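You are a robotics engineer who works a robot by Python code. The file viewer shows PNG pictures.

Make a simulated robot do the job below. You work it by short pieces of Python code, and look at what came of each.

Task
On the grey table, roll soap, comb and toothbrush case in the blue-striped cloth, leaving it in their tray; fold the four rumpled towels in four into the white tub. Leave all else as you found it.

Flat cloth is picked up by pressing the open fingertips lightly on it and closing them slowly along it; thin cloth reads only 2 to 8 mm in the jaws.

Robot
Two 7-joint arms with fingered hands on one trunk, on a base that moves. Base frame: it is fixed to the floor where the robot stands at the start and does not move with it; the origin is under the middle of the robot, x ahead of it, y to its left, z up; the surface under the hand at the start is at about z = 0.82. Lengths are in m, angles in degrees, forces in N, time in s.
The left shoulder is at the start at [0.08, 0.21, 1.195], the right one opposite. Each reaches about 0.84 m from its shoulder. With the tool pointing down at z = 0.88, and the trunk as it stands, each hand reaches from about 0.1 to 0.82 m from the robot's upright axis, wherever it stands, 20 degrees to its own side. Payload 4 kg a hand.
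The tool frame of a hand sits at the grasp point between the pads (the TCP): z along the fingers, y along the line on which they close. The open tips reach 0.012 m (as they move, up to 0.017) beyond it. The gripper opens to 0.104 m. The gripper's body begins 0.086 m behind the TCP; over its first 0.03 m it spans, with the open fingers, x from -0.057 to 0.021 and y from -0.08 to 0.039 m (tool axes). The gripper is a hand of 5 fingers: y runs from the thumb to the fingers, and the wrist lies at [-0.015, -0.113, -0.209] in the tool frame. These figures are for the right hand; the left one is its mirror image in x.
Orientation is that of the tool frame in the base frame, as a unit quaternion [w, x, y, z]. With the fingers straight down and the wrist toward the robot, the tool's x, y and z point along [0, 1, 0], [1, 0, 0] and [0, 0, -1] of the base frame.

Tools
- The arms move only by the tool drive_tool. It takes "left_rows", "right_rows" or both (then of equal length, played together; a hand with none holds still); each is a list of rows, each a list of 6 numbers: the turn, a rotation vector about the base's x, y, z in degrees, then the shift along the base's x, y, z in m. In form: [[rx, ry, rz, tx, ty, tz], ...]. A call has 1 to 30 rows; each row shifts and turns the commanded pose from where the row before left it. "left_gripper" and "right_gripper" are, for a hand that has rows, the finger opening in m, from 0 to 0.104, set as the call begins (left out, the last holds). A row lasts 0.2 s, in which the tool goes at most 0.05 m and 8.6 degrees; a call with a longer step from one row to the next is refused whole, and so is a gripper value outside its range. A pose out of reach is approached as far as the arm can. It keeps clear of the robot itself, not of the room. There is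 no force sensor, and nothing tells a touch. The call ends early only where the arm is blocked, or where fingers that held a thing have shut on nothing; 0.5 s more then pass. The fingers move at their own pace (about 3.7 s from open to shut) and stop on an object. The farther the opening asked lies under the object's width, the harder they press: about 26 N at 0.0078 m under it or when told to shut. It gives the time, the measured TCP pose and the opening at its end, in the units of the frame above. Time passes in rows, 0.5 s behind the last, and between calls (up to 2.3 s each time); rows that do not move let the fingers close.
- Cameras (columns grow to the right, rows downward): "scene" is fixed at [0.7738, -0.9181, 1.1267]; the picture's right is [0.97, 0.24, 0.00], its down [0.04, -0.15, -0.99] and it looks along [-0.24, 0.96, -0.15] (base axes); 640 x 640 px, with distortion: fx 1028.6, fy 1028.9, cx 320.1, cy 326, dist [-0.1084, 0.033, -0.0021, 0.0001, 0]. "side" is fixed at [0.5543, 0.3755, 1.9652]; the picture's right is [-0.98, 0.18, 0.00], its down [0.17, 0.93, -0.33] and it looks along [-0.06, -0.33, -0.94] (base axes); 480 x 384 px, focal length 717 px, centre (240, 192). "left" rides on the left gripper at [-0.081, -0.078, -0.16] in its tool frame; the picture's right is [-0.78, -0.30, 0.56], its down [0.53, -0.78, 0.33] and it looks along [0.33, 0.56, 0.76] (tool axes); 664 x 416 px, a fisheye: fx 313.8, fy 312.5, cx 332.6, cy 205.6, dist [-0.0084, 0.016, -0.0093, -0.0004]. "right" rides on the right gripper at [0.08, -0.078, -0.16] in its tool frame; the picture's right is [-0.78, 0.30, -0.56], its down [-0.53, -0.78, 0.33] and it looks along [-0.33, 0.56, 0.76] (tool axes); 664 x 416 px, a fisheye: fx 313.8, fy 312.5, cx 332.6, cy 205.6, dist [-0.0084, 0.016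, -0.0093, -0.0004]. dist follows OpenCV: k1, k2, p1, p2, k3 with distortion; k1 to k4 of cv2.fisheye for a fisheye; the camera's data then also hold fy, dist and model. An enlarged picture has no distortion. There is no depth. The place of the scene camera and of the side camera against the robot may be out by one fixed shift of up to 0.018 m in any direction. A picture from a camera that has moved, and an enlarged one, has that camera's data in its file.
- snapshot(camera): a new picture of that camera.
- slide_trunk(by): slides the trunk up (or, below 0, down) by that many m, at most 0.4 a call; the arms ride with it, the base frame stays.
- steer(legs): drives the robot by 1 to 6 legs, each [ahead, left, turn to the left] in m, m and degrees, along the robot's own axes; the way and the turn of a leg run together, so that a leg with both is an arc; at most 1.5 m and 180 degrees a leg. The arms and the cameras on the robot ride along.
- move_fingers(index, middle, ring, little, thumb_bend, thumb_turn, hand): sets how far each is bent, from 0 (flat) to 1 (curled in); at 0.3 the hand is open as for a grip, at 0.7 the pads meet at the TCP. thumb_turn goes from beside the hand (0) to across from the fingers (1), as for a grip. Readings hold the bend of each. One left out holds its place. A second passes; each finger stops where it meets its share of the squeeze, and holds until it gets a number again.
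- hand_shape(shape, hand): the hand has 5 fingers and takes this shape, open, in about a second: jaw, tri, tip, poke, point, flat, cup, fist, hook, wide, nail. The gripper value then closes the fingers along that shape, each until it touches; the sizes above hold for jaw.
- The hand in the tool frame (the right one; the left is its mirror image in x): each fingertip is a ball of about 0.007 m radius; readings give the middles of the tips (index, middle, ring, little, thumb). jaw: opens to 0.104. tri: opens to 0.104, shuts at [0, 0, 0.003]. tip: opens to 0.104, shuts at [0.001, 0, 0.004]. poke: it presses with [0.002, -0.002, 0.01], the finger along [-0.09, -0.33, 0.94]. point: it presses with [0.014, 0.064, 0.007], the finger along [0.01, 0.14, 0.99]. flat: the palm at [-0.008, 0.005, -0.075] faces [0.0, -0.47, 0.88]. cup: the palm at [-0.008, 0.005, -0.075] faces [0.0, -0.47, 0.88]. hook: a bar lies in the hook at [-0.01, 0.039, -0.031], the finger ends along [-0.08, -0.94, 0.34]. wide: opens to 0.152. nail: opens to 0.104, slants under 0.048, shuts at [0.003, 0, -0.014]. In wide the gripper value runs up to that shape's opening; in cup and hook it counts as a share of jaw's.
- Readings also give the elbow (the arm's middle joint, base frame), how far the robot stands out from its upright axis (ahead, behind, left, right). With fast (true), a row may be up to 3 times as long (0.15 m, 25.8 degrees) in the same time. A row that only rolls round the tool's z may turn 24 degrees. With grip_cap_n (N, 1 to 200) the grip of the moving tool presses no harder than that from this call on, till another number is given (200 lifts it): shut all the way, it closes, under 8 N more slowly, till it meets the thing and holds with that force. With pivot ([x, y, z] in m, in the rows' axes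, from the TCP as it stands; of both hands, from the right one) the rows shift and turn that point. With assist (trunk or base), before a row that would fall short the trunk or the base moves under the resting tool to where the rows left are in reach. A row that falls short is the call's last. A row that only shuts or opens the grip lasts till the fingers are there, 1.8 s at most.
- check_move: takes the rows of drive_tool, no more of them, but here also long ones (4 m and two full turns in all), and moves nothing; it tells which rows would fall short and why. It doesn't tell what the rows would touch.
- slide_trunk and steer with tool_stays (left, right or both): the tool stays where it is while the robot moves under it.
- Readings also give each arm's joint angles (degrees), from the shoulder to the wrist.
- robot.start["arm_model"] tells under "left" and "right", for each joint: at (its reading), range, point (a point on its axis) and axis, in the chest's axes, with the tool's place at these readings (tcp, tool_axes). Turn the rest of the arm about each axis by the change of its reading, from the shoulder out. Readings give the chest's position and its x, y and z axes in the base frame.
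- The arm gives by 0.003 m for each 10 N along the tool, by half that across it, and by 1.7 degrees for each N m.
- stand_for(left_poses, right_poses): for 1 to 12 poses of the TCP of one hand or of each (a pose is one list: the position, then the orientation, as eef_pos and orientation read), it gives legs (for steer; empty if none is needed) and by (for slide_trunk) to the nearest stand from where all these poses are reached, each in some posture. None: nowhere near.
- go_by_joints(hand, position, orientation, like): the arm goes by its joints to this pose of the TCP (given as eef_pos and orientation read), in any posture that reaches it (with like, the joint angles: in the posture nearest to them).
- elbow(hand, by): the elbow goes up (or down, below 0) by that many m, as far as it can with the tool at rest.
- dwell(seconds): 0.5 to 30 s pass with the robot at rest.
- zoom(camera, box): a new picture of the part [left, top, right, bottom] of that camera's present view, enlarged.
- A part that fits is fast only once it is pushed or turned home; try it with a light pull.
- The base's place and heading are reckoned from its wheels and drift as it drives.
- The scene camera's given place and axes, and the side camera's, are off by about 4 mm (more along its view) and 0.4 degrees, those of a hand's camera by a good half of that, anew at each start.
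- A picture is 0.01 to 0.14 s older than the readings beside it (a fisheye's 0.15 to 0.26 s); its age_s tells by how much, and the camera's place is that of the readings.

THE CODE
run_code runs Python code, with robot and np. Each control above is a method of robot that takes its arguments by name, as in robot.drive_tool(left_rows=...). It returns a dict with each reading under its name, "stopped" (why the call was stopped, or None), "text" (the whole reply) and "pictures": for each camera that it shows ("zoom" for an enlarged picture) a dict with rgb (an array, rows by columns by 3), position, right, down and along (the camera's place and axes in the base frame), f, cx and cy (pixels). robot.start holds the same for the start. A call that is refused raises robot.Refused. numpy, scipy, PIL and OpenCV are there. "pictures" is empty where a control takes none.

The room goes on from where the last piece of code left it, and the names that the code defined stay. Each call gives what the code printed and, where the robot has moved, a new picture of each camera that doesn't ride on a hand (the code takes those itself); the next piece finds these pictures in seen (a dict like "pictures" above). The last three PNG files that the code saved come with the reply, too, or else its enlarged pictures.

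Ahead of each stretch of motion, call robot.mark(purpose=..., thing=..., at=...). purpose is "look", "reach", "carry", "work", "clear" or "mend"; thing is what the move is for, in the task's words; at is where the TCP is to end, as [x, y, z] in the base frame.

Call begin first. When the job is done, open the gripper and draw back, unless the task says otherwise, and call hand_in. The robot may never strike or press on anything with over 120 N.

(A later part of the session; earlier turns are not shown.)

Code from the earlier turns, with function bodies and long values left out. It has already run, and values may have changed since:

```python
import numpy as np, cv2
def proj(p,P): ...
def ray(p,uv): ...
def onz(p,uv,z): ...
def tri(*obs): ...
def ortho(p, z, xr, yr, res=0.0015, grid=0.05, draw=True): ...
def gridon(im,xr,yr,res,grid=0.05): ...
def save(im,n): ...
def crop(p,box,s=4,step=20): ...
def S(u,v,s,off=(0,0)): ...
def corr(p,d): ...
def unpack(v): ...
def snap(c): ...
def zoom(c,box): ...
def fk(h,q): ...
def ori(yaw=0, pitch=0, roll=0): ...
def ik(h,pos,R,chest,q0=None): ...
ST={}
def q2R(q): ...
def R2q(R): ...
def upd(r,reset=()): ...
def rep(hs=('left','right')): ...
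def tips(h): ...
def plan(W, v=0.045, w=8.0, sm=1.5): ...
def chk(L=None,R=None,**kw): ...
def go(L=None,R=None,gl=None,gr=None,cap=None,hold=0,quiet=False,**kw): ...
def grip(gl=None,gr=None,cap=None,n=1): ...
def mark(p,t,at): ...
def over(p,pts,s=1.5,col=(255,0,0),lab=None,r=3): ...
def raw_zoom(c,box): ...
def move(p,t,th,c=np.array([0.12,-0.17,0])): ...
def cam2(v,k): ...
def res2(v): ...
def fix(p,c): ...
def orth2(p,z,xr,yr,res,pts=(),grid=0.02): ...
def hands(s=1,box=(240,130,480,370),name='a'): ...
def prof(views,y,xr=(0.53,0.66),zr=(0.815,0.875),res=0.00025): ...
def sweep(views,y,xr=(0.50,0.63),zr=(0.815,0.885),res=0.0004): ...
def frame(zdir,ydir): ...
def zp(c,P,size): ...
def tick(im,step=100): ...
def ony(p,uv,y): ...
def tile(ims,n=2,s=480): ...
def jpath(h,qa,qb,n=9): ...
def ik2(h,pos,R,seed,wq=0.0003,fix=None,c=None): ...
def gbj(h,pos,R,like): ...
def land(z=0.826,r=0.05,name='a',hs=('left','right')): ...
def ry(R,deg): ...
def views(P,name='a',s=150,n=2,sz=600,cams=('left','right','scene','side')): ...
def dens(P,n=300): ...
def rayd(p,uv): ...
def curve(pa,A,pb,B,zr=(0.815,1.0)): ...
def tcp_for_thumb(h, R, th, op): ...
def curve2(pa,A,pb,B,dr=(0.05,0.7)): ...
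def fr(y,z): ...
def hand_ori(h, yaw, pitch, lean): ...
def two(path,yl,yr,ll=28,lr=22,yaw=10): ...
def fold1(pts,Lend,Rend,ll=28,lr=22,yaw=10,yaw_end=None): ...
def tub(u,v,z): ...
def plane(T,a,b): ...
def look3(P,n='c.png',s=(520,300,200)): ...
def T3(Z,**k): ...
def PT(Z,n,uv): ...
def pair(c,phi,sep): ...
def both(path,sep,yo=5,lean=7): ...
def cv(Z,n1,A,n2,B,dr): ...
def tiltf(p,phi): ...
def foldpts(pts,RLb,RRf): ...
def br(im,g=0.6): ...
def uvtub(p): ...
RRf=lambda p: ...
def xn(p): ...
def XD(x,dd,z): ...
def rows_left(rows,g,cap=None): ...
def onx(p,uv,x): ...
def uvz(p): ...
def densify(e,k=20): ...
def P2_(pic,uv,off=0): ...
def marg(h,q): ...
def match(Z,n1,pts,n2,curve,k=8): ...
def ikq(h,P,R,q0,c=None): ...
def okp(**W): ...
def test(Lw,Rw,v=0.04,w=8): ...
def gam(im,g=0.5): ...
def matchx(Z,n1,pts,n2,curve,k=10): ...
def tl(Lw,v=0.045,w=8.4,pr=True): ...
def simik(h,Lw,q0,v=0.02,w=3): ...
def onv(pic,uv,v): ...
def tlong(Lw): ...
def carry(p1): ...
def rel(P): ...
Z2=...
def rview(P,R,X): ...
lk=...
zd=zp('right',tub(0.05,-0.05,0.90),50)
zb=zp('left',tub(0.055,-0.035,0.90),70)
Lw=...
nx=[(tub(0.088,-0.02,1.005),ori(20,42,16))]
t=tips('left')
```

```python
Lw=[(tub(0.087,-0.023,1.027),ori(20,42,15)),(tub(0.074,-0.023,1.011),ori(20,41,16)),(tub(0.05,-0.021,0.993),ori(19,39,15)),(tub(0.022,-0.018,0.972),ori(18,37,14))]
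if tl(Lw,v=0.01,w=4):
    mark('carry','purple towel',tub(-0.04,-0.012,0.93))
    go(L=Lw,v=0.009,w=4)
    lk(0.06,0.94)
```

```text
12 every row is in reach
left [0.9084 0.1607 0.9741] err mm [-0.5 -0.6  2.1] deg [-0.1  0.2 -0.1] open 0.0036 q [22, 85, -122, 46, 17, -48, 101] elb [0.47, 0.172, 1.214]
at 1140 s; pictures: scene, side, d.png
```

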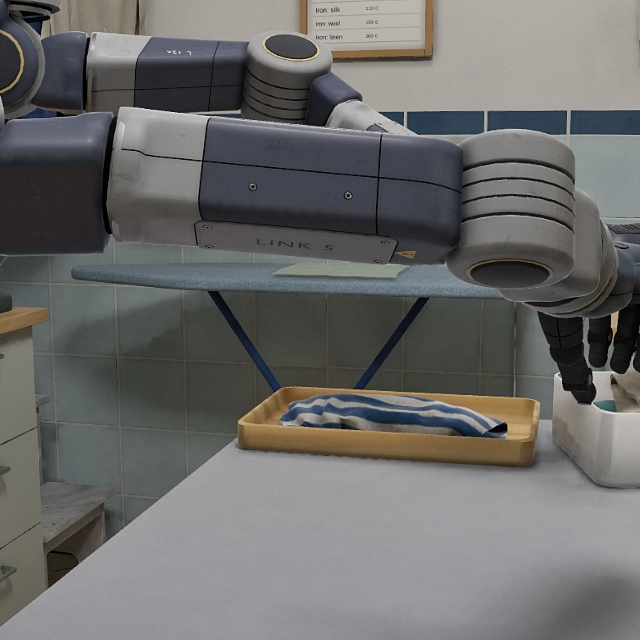

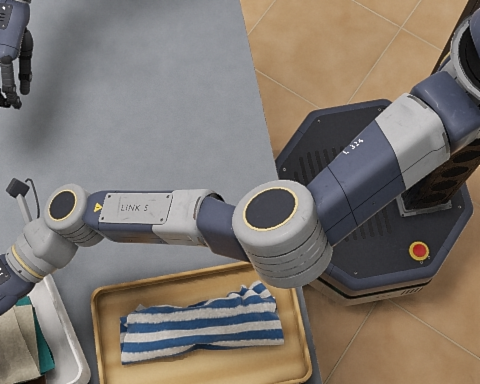

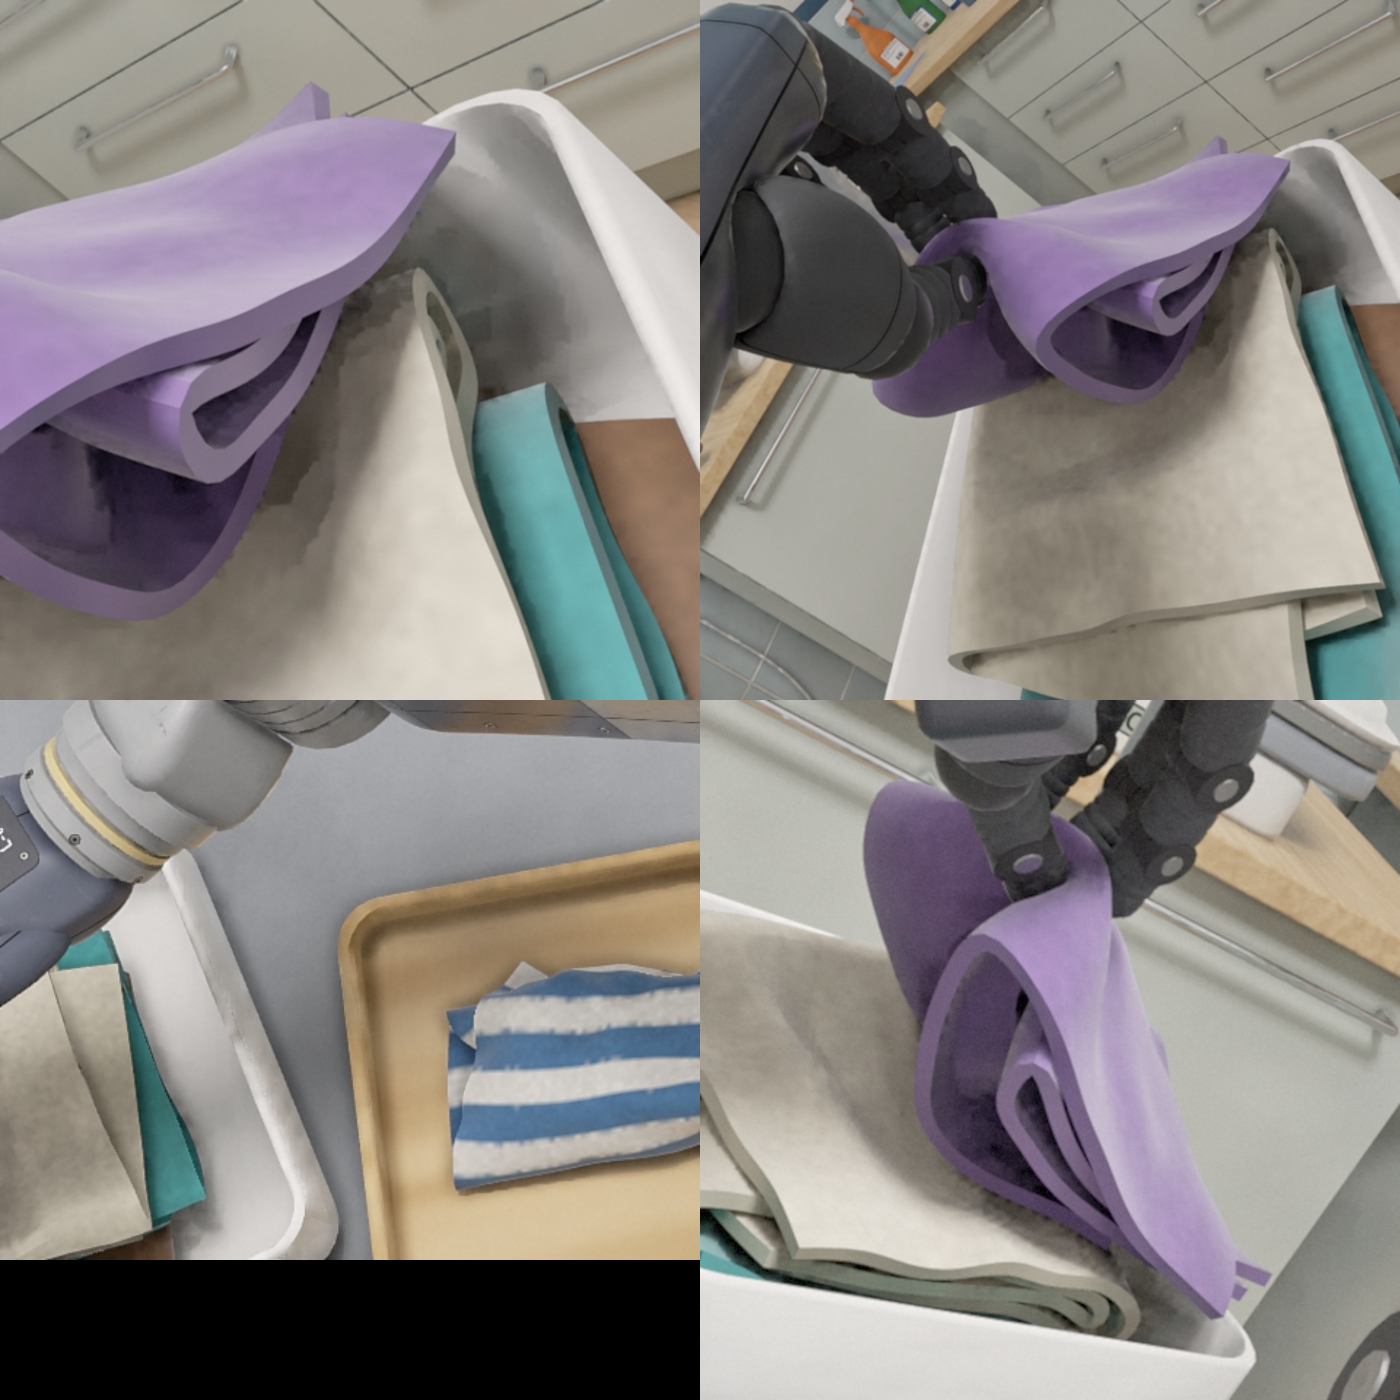

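```python
for nm,k in [('2nd',dict(a=(320,88),d=(1268,1278))),('3rd',dict(a=(348,116),d=(1243,1293))),('top',dict(a=(455,140),d=(1220,1312))),('outer fold',dict(b=(1045,335),d=(980,940))),('inner fold',dict(a=(190,400),d=(1035,1068)))]:
    p=T3(Z2,**k); print(nm,uvz(p))
print('bottom',uvz(onz(*PT(Z2,'d',(1112,1245)),0.894)))
Lw=[(tub(-0.003,-0.016,0.957),ori(18,35,13)),(tub(-0.024,-0.015,0.948),ori(18,34,13))]
if tl(Lw,v=0.01,w=4):
    go(L=Lw,v=0.009,w=4)
    lk(0.05,0.93)
```

```text
[1.0153 0.1463 0.9001] [0.0009 0.0009]
2nd (0.121, -0.06, 0.9)
[1.0087 0.1427 0.8951] [0.0002 0.0002]
3rd (0.114, -0.062, 0.895)
[0.9851 0.1157 0.899 ] [0.0009 0.0009]
top (0.084, -0.082, 0.899)
[0.8794 0.1276 0.96  ] [0.0007 0.0007]
outer fold (-0.015, -0.043, 0.96)
[0.9009 0.1152 0.9417] [0.0002 0.0002]
inner fold (0.002, -0.06, 0.942)
bottom (0.071, -0.049, 0.894)
7 every row is in reach
left [0.8627 0.152  0.9499] err mm [-1.  -0.3  1.9] deg [-0.3  0.4 -0.1] open 0.0036 q [28, 86, -123, 60, 15, -54, 104] elb [0.456, 0.199, 1.219]
at 1142 s; pictures: scene, side, d.png
```

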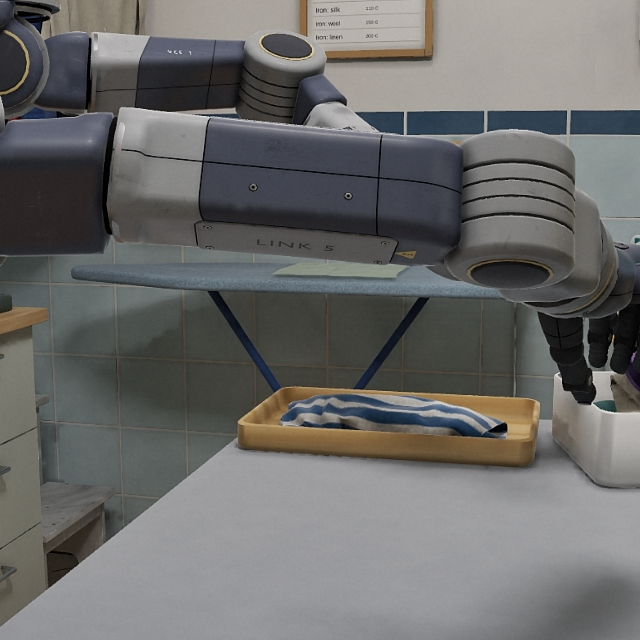

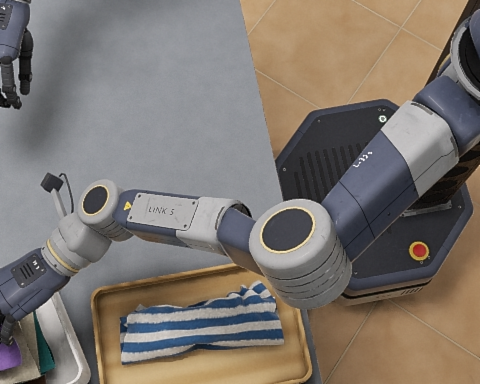

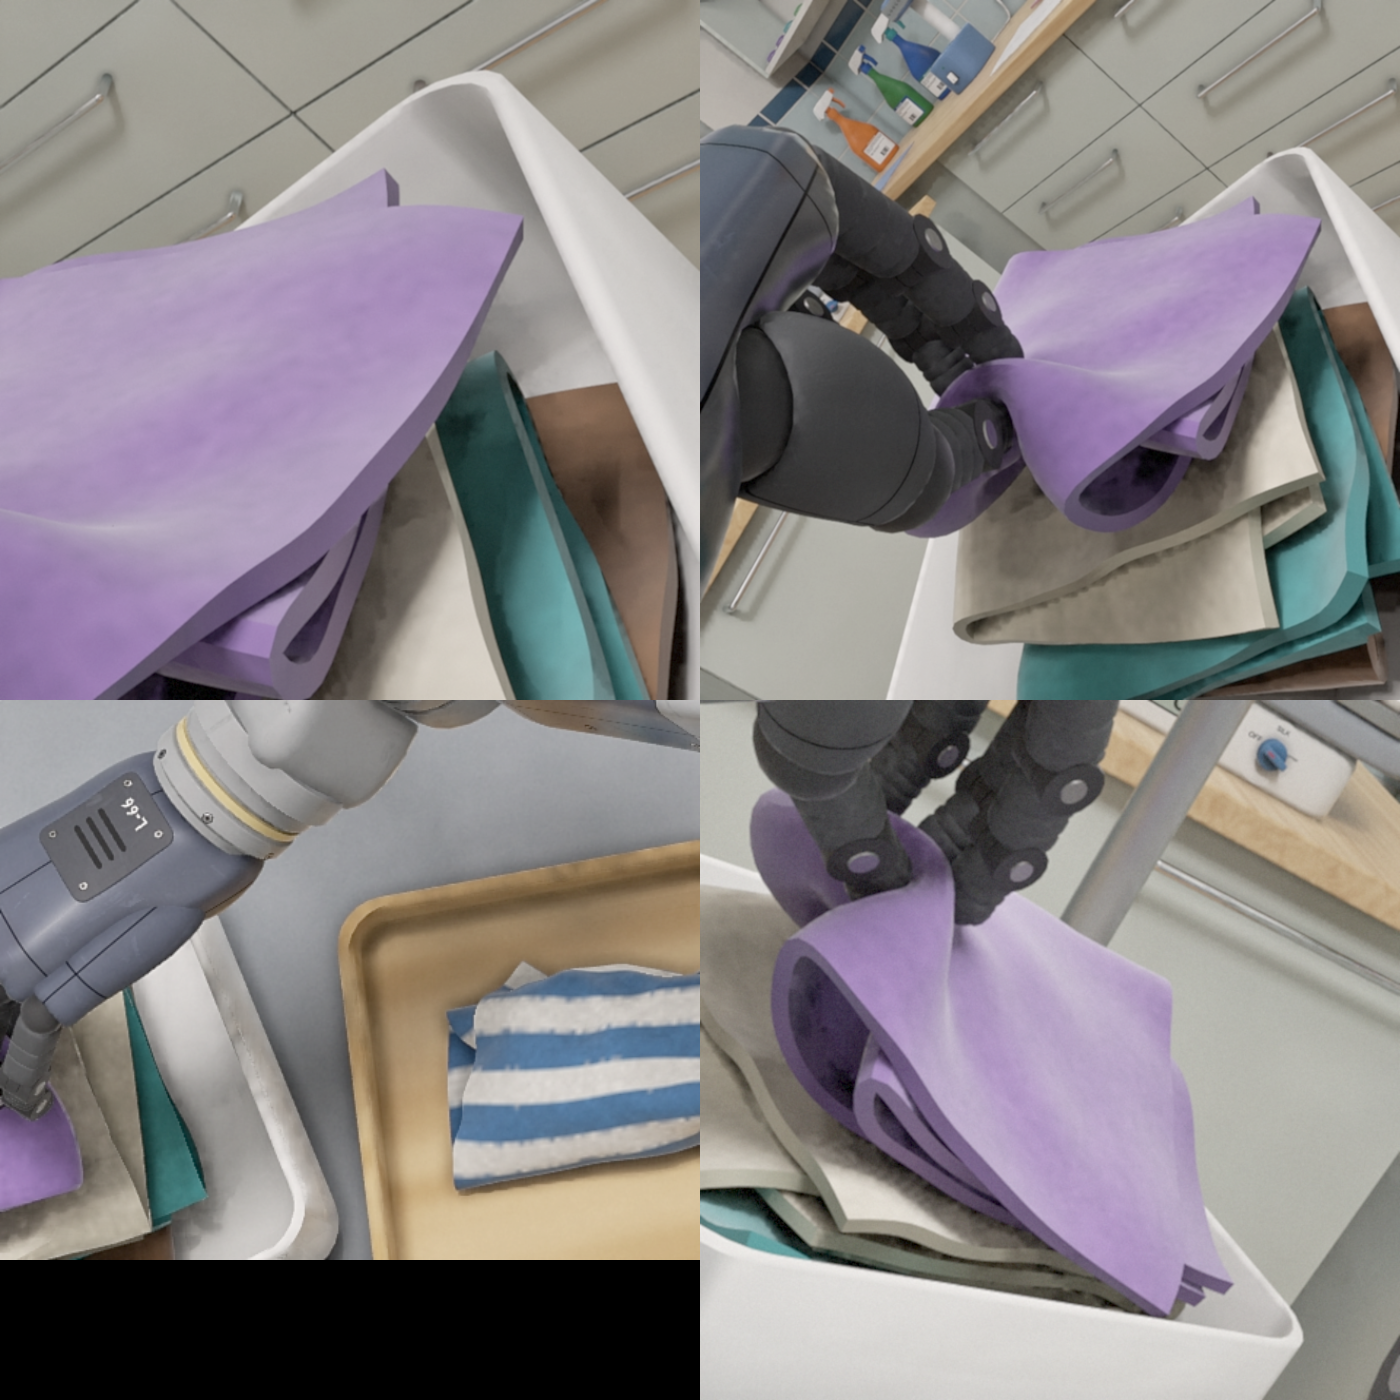

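```python
print(uvz(ST['left_eef_pos']))
for nm,k in [('2nd',dict(a=(390,178),d=(1230,1287))),('top',dict(a=(522,228),d=(1172,1312))),('outer fold',dict(b=(1070,505),d=(783,990))),('outer fold top',dict(b=(1082,480),d=(795,945))),('inner fold',dict(b=(1203,445),d=(865,1090))),('top spine',dict(b=(1012,256),d=(1170,985))),('cream nr',dict(b=(1320,478),d=(843,1228)))]:
    p=T3(Z2,**k); print(nm,uvz(p))
print('3rd',uvz(onv(*PT(Z2,'d',(1202,1297)),-0.068)))
print('spine fold',uvz(onz(*PT(Z2,'c',(80,1185)),0.94)))
zd=zp('right',tub(0.02,-0.06,0.90),80); zb=zp('left',tub(-0.02,-0.05,0.905),130); ze=zp('left',tub(-0.02,0.03,0.92),130); zf=zp('right',tub(0.07,0.0,0.905),60)
save(tile([gam(zd['rgb'],0.5),gam(zb['rgb'],0.5),gam(zf['rgb'],0.6),gam(ze['rgb'],0.5)],2,700),'e.png')
```

```text
(-0.025, -0.015, 0.95)
[0.9805 0.1253 0.892 ] [0.0008 0.0008]
2nd (0.082, -0.071, 0.892)
[0.9503 0.0986 0.8918] [0.0016 0.0016]
top (0.046, -0.089, 0.892)
[0.8486 0.1565 0.9109] [0.0017 0.0017]
outer fold (-0.038, -0.007, 0.911)
[0.8318 0.1161 0.9378] [0.0023 0.0023]
outer fold top (-0.064, -0.042, 0.938)
[0.8561 0.1087 0.9144] [0.0001 0.0001]
inner fold (-0.043, -0.055, 0.914)
[0.9699 0.2194 0.9322] [0.0003 0.0003]
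top spine (0.096, 0.022, 0.932)
[0.8639 0.1003 0.8843] [0.0002 0.0002]
cream nr (-0.037, -0.065, 0.884)
3rd (0.079, -0.068, 0.886)
spine fold (-0.031, 0.05, 0.94)
at 1142 s; pictures: e.png
```

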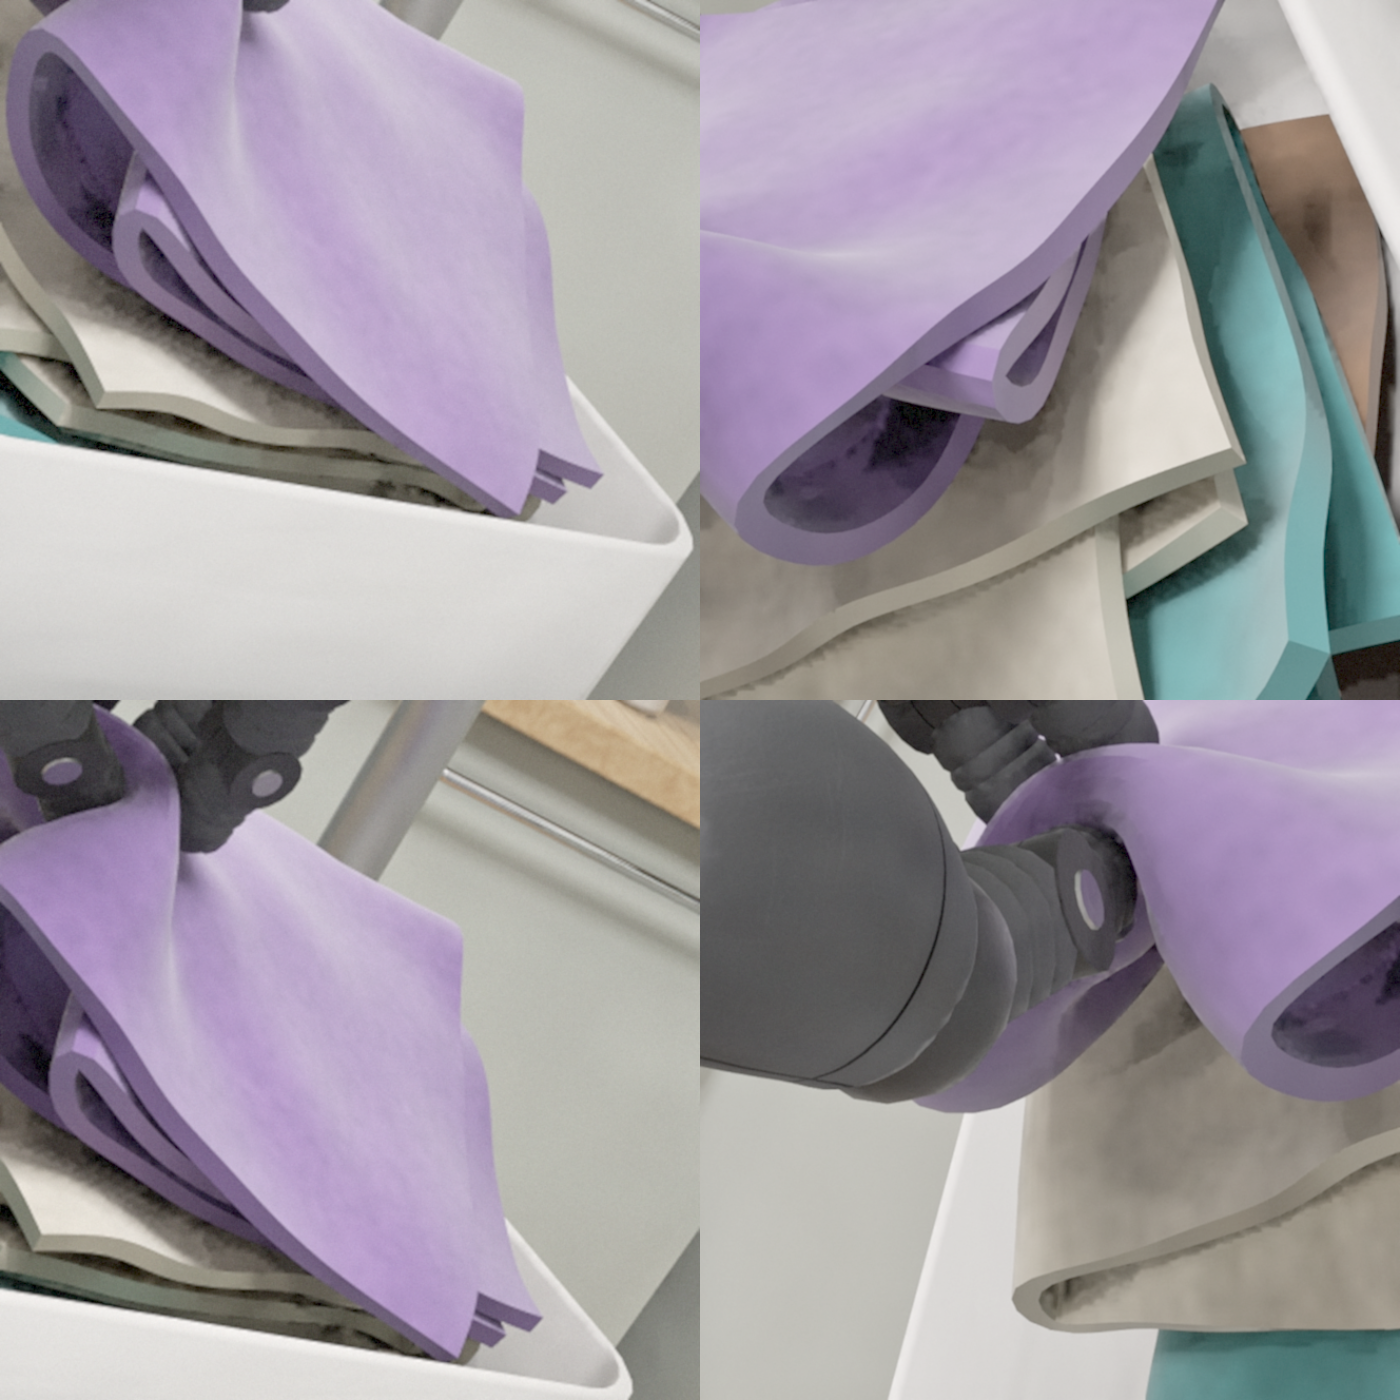

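```python
Lw=[(tub(-0.034,-0.015,0.942),ori(30,34,13))]
if tl(Lw,v=0.01,w=3):
    go(L=Lw,v=0.006,w=3)
    lk(0.04,0.93)
```

```text
6 every row is in reach
left [0.8532 0.1493 0.9436] err mm [-0.8 -0.4  1.6] deg [-0.5  0.3 -0.2] open 0.0036 q [22, 83, -120, 54, 21, -66, 103] elb [0.47, 0.17, 1.201]
at 1143 s; pictures: scene, side, d.png
```

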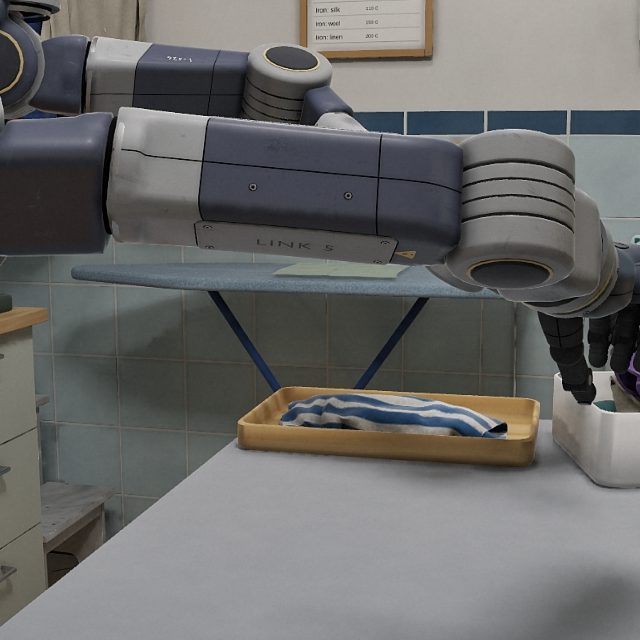

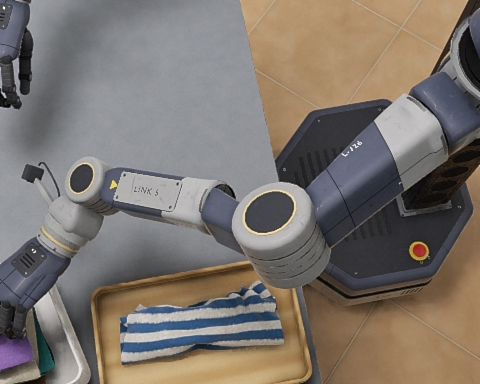

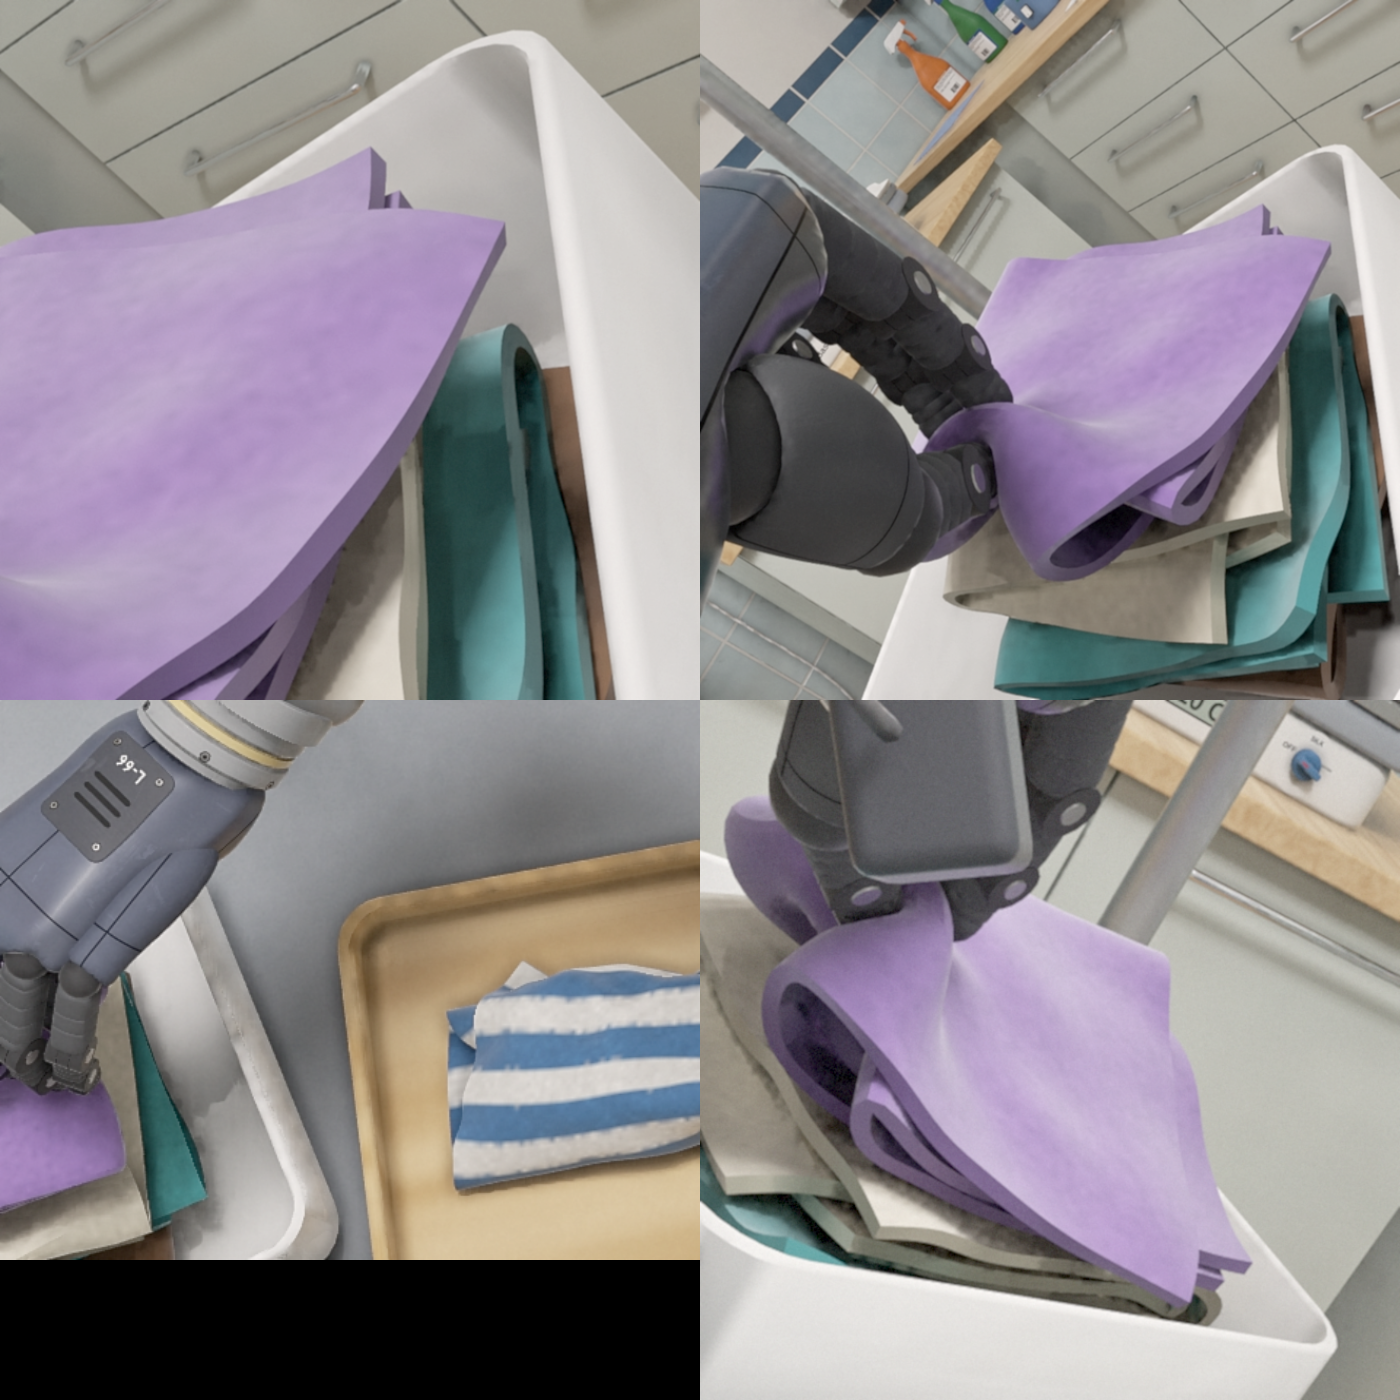

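```python
print(uvz(ST['left_eef_pos']))
for nm,k in [('2nd',dict(a=(377,155),d=(1249,1268))),('3rd',dict(a=(402,196),d=(1222,1281))),('top',dict(a=(505,230),d=(1189,1300))),('outer fold top',dict(b=(1050,548),d=(783,972))),('inner fold',dict(b=(1180,503),d=(860,1125))),('top spine',dict(b=(1015,260),d=(1168,955))),('cream nr',dict(b=(1288,512),d=(880,1232)))]:
    p=T3(Z2,**k); print(nm,uvz(p))
print('spine fold',uvz(onz(*PT(Z2,'c',(125,1170)),0.94)))
zd=zp('right',tub(0.04,-0.06,0.895),50); zb=zp('left',tub(-0.01,-0.055,0.895),70)
save(tile([gam(zd['rgb'],0.45),gam(zb['rgb'],0.45)],2,800),'e.png')
```

```text
(-0.035, -0.015, 0.944)
[0.9765 0.1319 0.8948] [0.0008 0.0008]
2nd (0.08, -0.064, 0.895)
[0.9688 0.1282 0.89  ] [0.0008 0.0008]
3rd (0.071, -0.065, 0.89)
[0.9439 0.0995 0.8953] [0.001 0.001]
top (0.04, -0.087, 0.895)
[0.8293 0.1288 0.9229] [0.0023 0.0023]
outer fold top (-0.063, -0.029, 0.923)
[0.8547 0.1153 0.9019] [0.001 0.001]
inner fold (-0.042, -0.048, 0.902)
[0.9553 0.2235 0.9353] [0.0019 0.0019]
top spine (0.083, 0.03, 0.935)
[0.8626 0.0977 0.8865] [0.0001 0.0001]
cream nr (-0.039, -0.067, 0.887)
spine fold (-0.048, 0.052, 0.94)
at 1143 s; pictures: e.png
```

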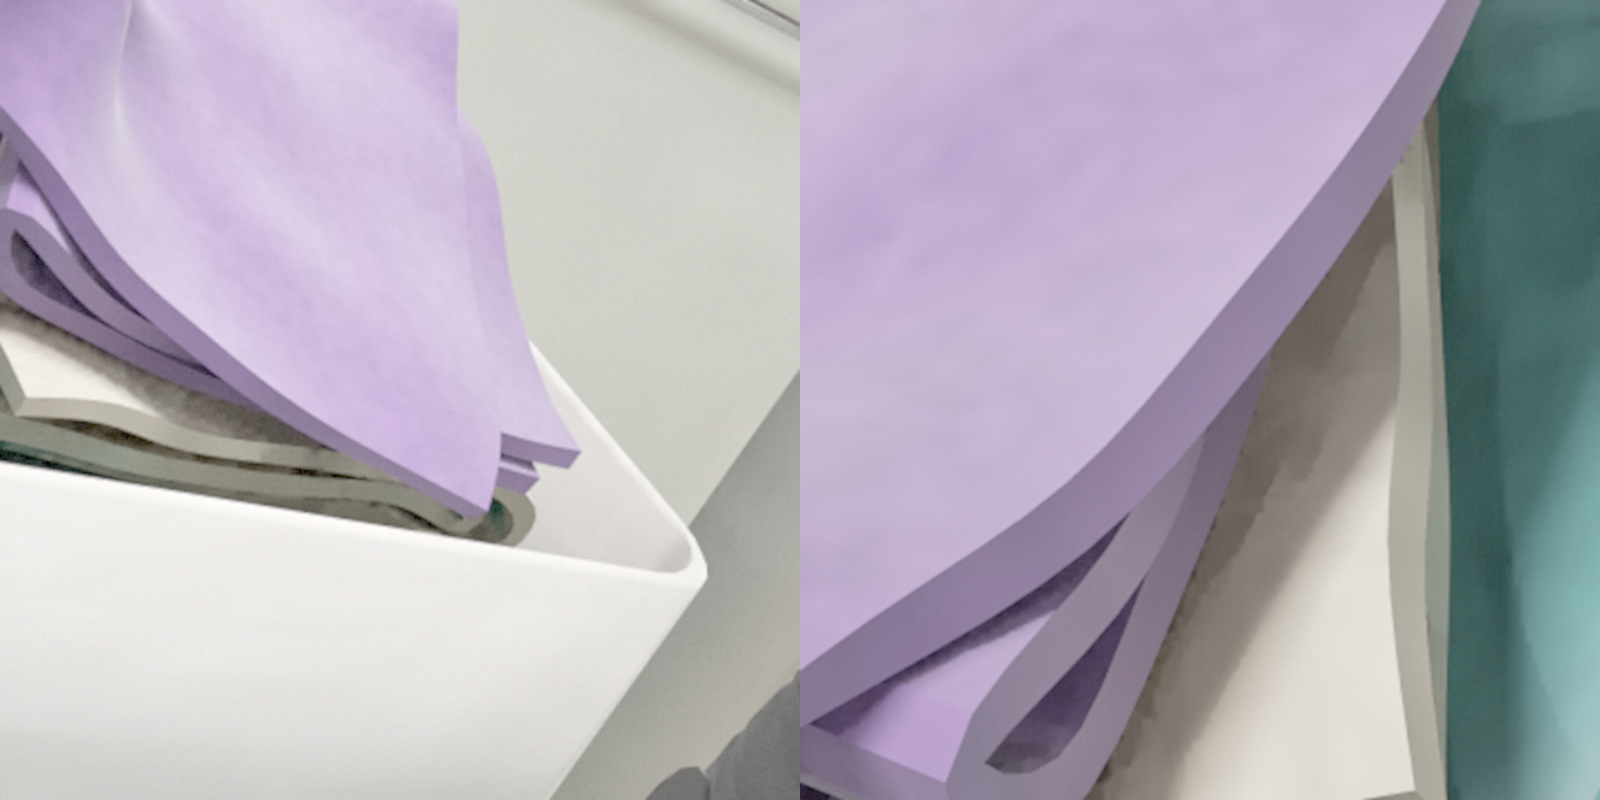

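```python
Lw=[(tub(-0.016,-0.014,0.951),ori(33,38,12))]
if tl(Lw,v=0.01,w=3):
    go(L=Lw,v=0.006,w=3)
    lk(0.04,0.93)
```

```text
4 every row is in reach
left [0.8708 0.1549 0.9526] err mm [-0.4 -0.4  1.6] deg [-0.4 -0.1 -0.1] open 0.0036 q [18, 82, -121, 47, 20, -66, 106] elb [0.477, 0.152, 1.196]
at 1145 s; pictures: scene, side, d.png
```

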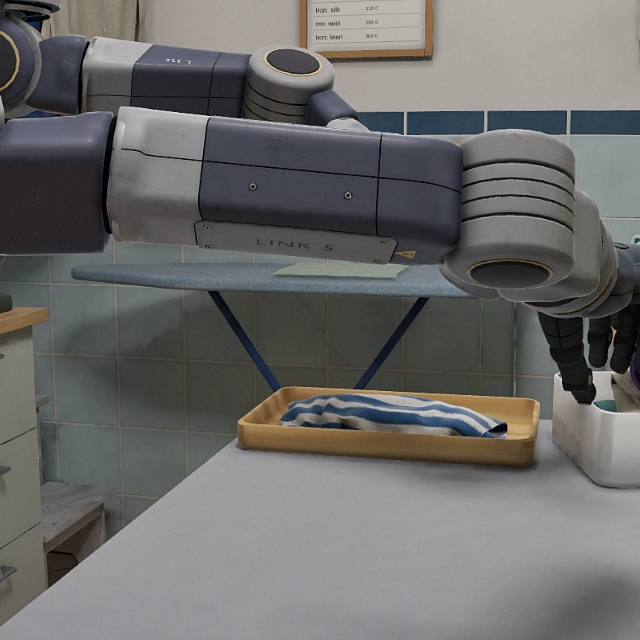

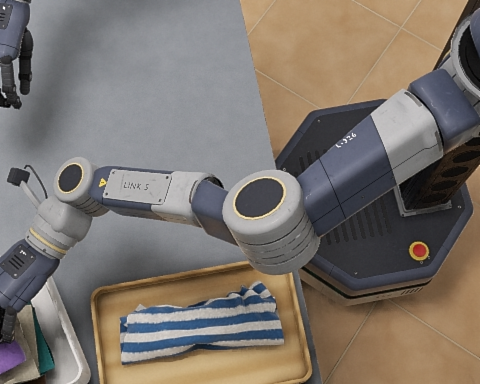

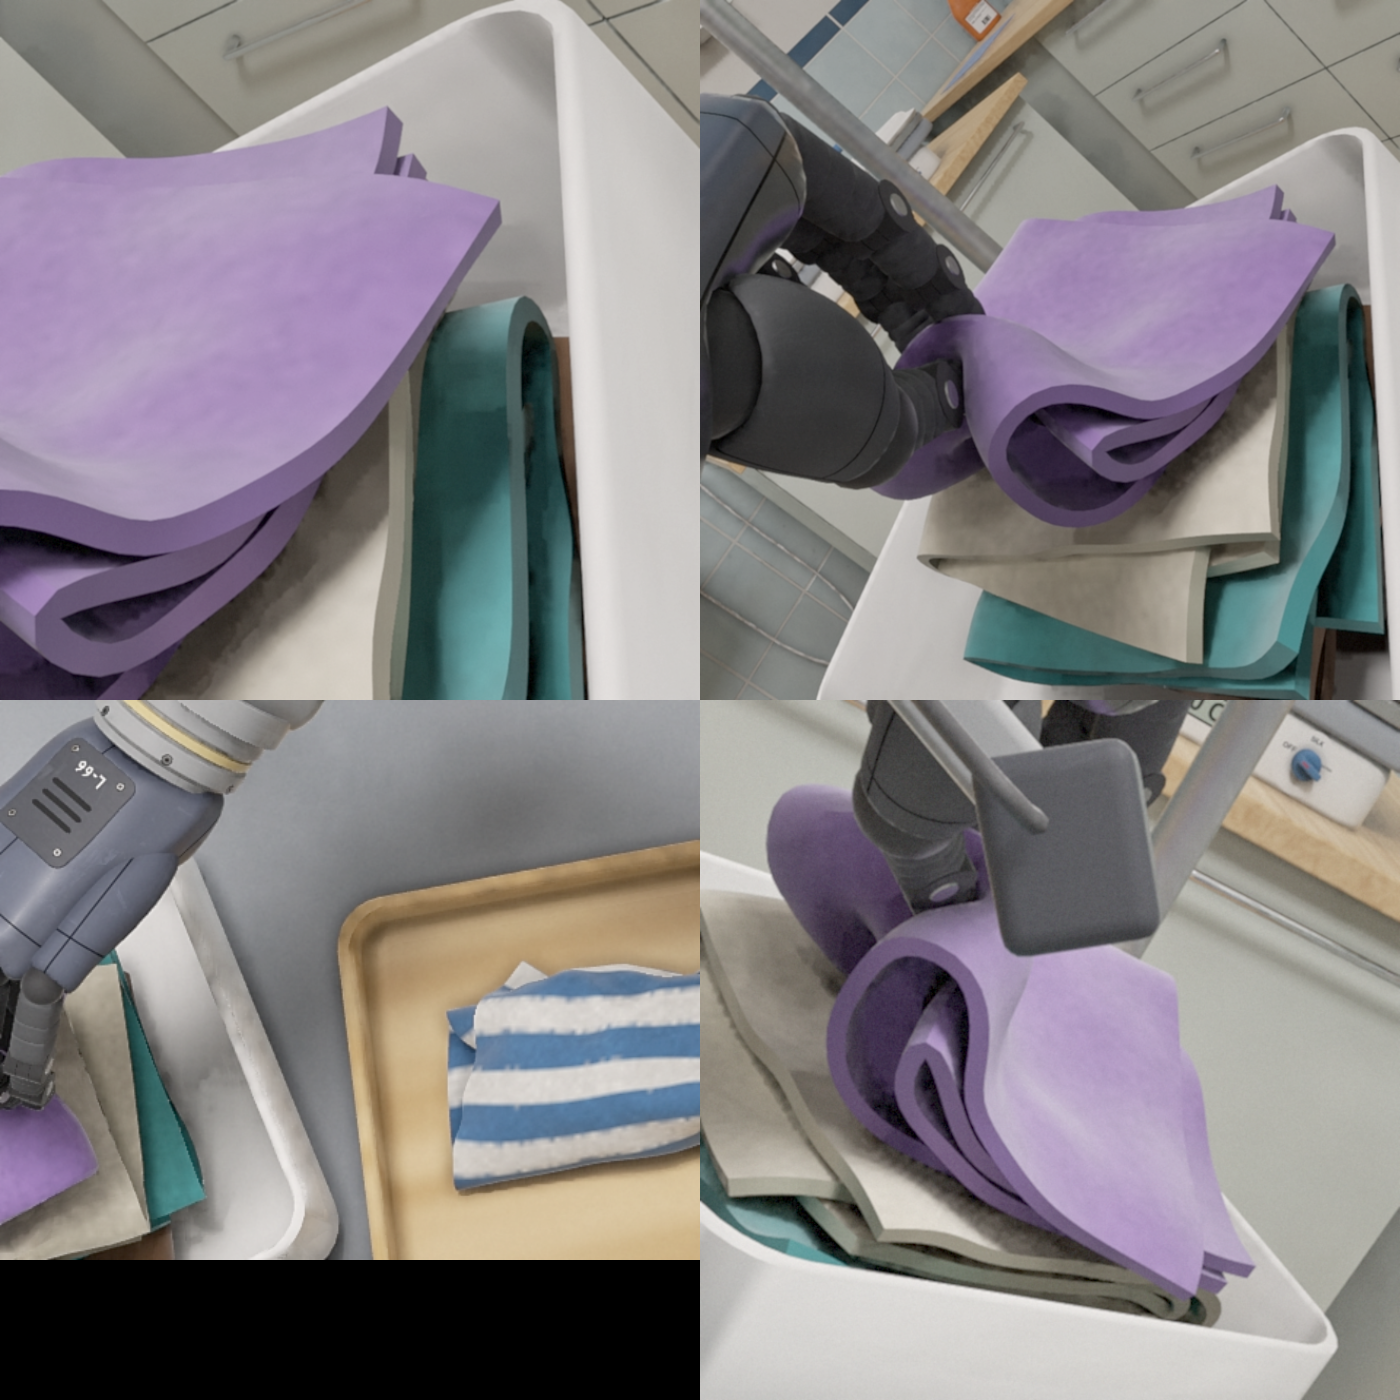

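```python
Lw=[(tub(0.02,-0.02,0.983),ori(28,40,13)),(tub(0.044,-0.025,1.003),ori(24,42,15)),(tub(0.054,-0.026,1.008),ori(24,42,15))]
if tl(Lw,v=0.01,w=3):
    mark('mend','purple towel',Lw[-1][0])
    go(L=Lw,v=0.009,w=3)
    lk(0.06,0.94)
```

```text
11 every row is in reach
left [0.9415 0.161  1.0098] err mm [-0.4 -0.9  1.8] deg [-0.5  0.1 -0.2] open 0.0034 q [13, 83, -119, 30, 18, -50, 97] elb [0.486, 0.126, 1.202]
at 1148 s; pictures: scene, side, d.png
```

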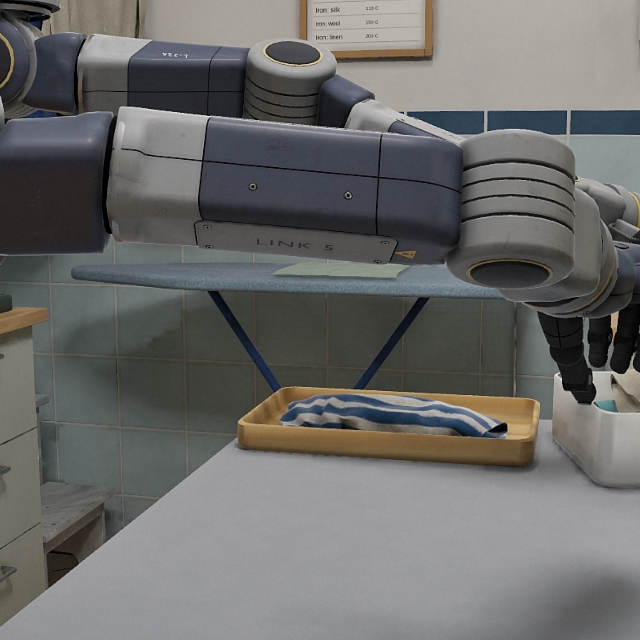

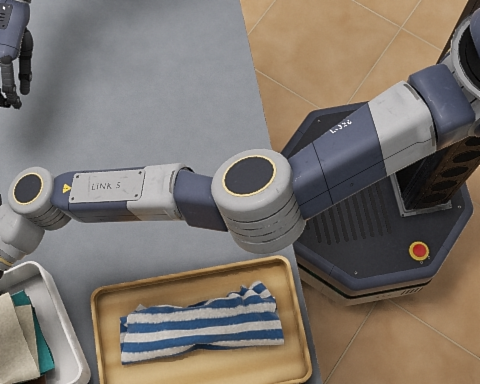

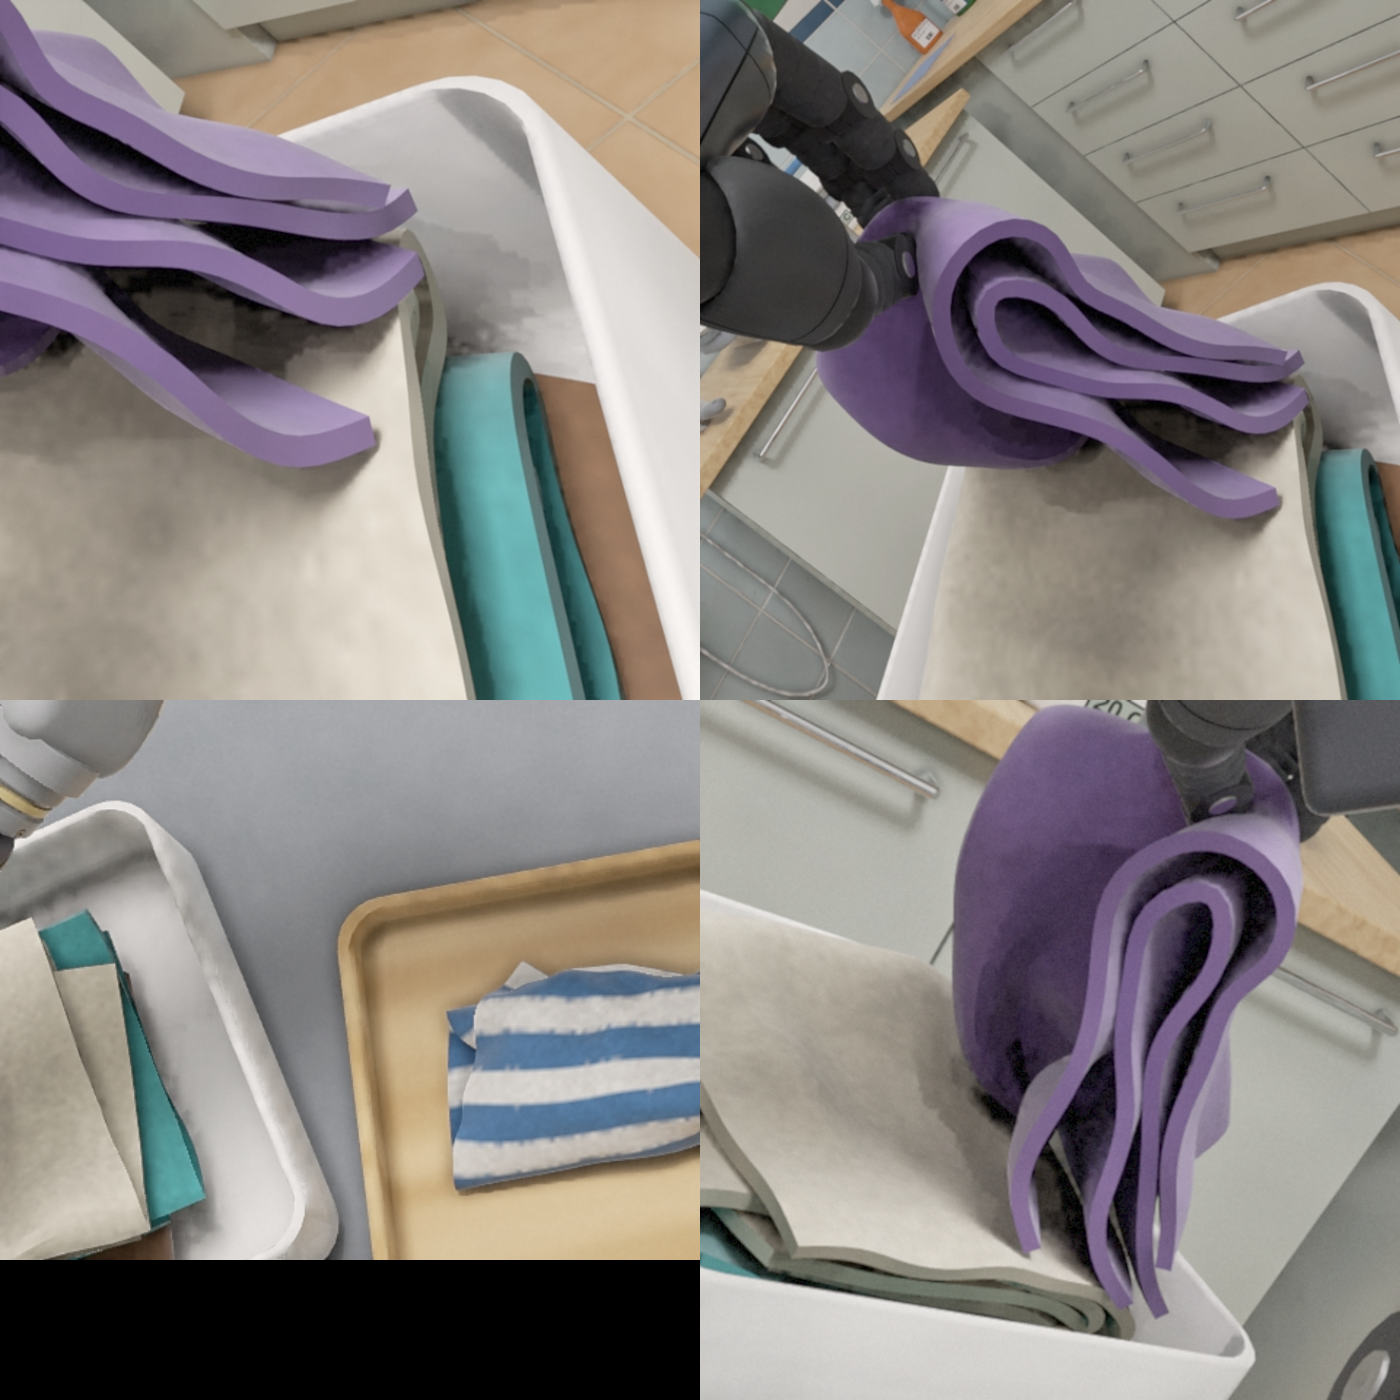

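```python
print(uvz(ST['left_eef_pos']))
for nm,k in [('bottom',dict(a=(372,432),d=(1032,1254))),('3rd',dict(a=(419,265),d=(1124,1306))),('2nd',dict(a=(412,197),d=(1161,1315))),('top',dict(a=(388,196),d=(1165,1270))),('outer fold',dict(b=(985,235),d=(1220,842))),('inner fold',dict(b=(1005,287),d=(1195,892)))]:
    p=T3(Z2,**k); print(nm,uvz(p))
t=tips('left'); print(np.linalg.norm(t[0]-t[4]),np.linalg.norm(t[1]-t[4]))
zd=zp('right',tub(0.06,0.0,0.905),60); zb=zp('left',tub(0.06,0.02,0.905),110)
save(tile([gam(zd['rgb'],0.45),gam(zb['rgb'],0.45)],2,800),'e.png')
```

```text
(0.053, -0.027, 1.01)
[0.9326 0.124  0.8925] [0.0002 0.0002]
bottom (0.035, -0.06, 0.892)
[0.9654 0.1239 0.8876] [0.0006 0.0006]
3rd (0.067, -0.069, 0.888)
[0.9798 0.1275 0.8872] [0.0008 0.0008]
2nd (0.082, -0.069, 0.887)
[0.9673 0.119  0.9039] [0.0013 0.0013]
top (0.067, -0.074, 0.904)
[0.9148 0.1078 1.0096] [0.0073 0.0073]
outer fold (0.014, -0.071, 1.01)
[0.9214 0.124  0.9925] [0.0038 0.0038]
inner fold (0.024, -0.057, 0.993)
0.019824732028453824 0.019585198492739347
at 1148 s; pictures: e.png
```

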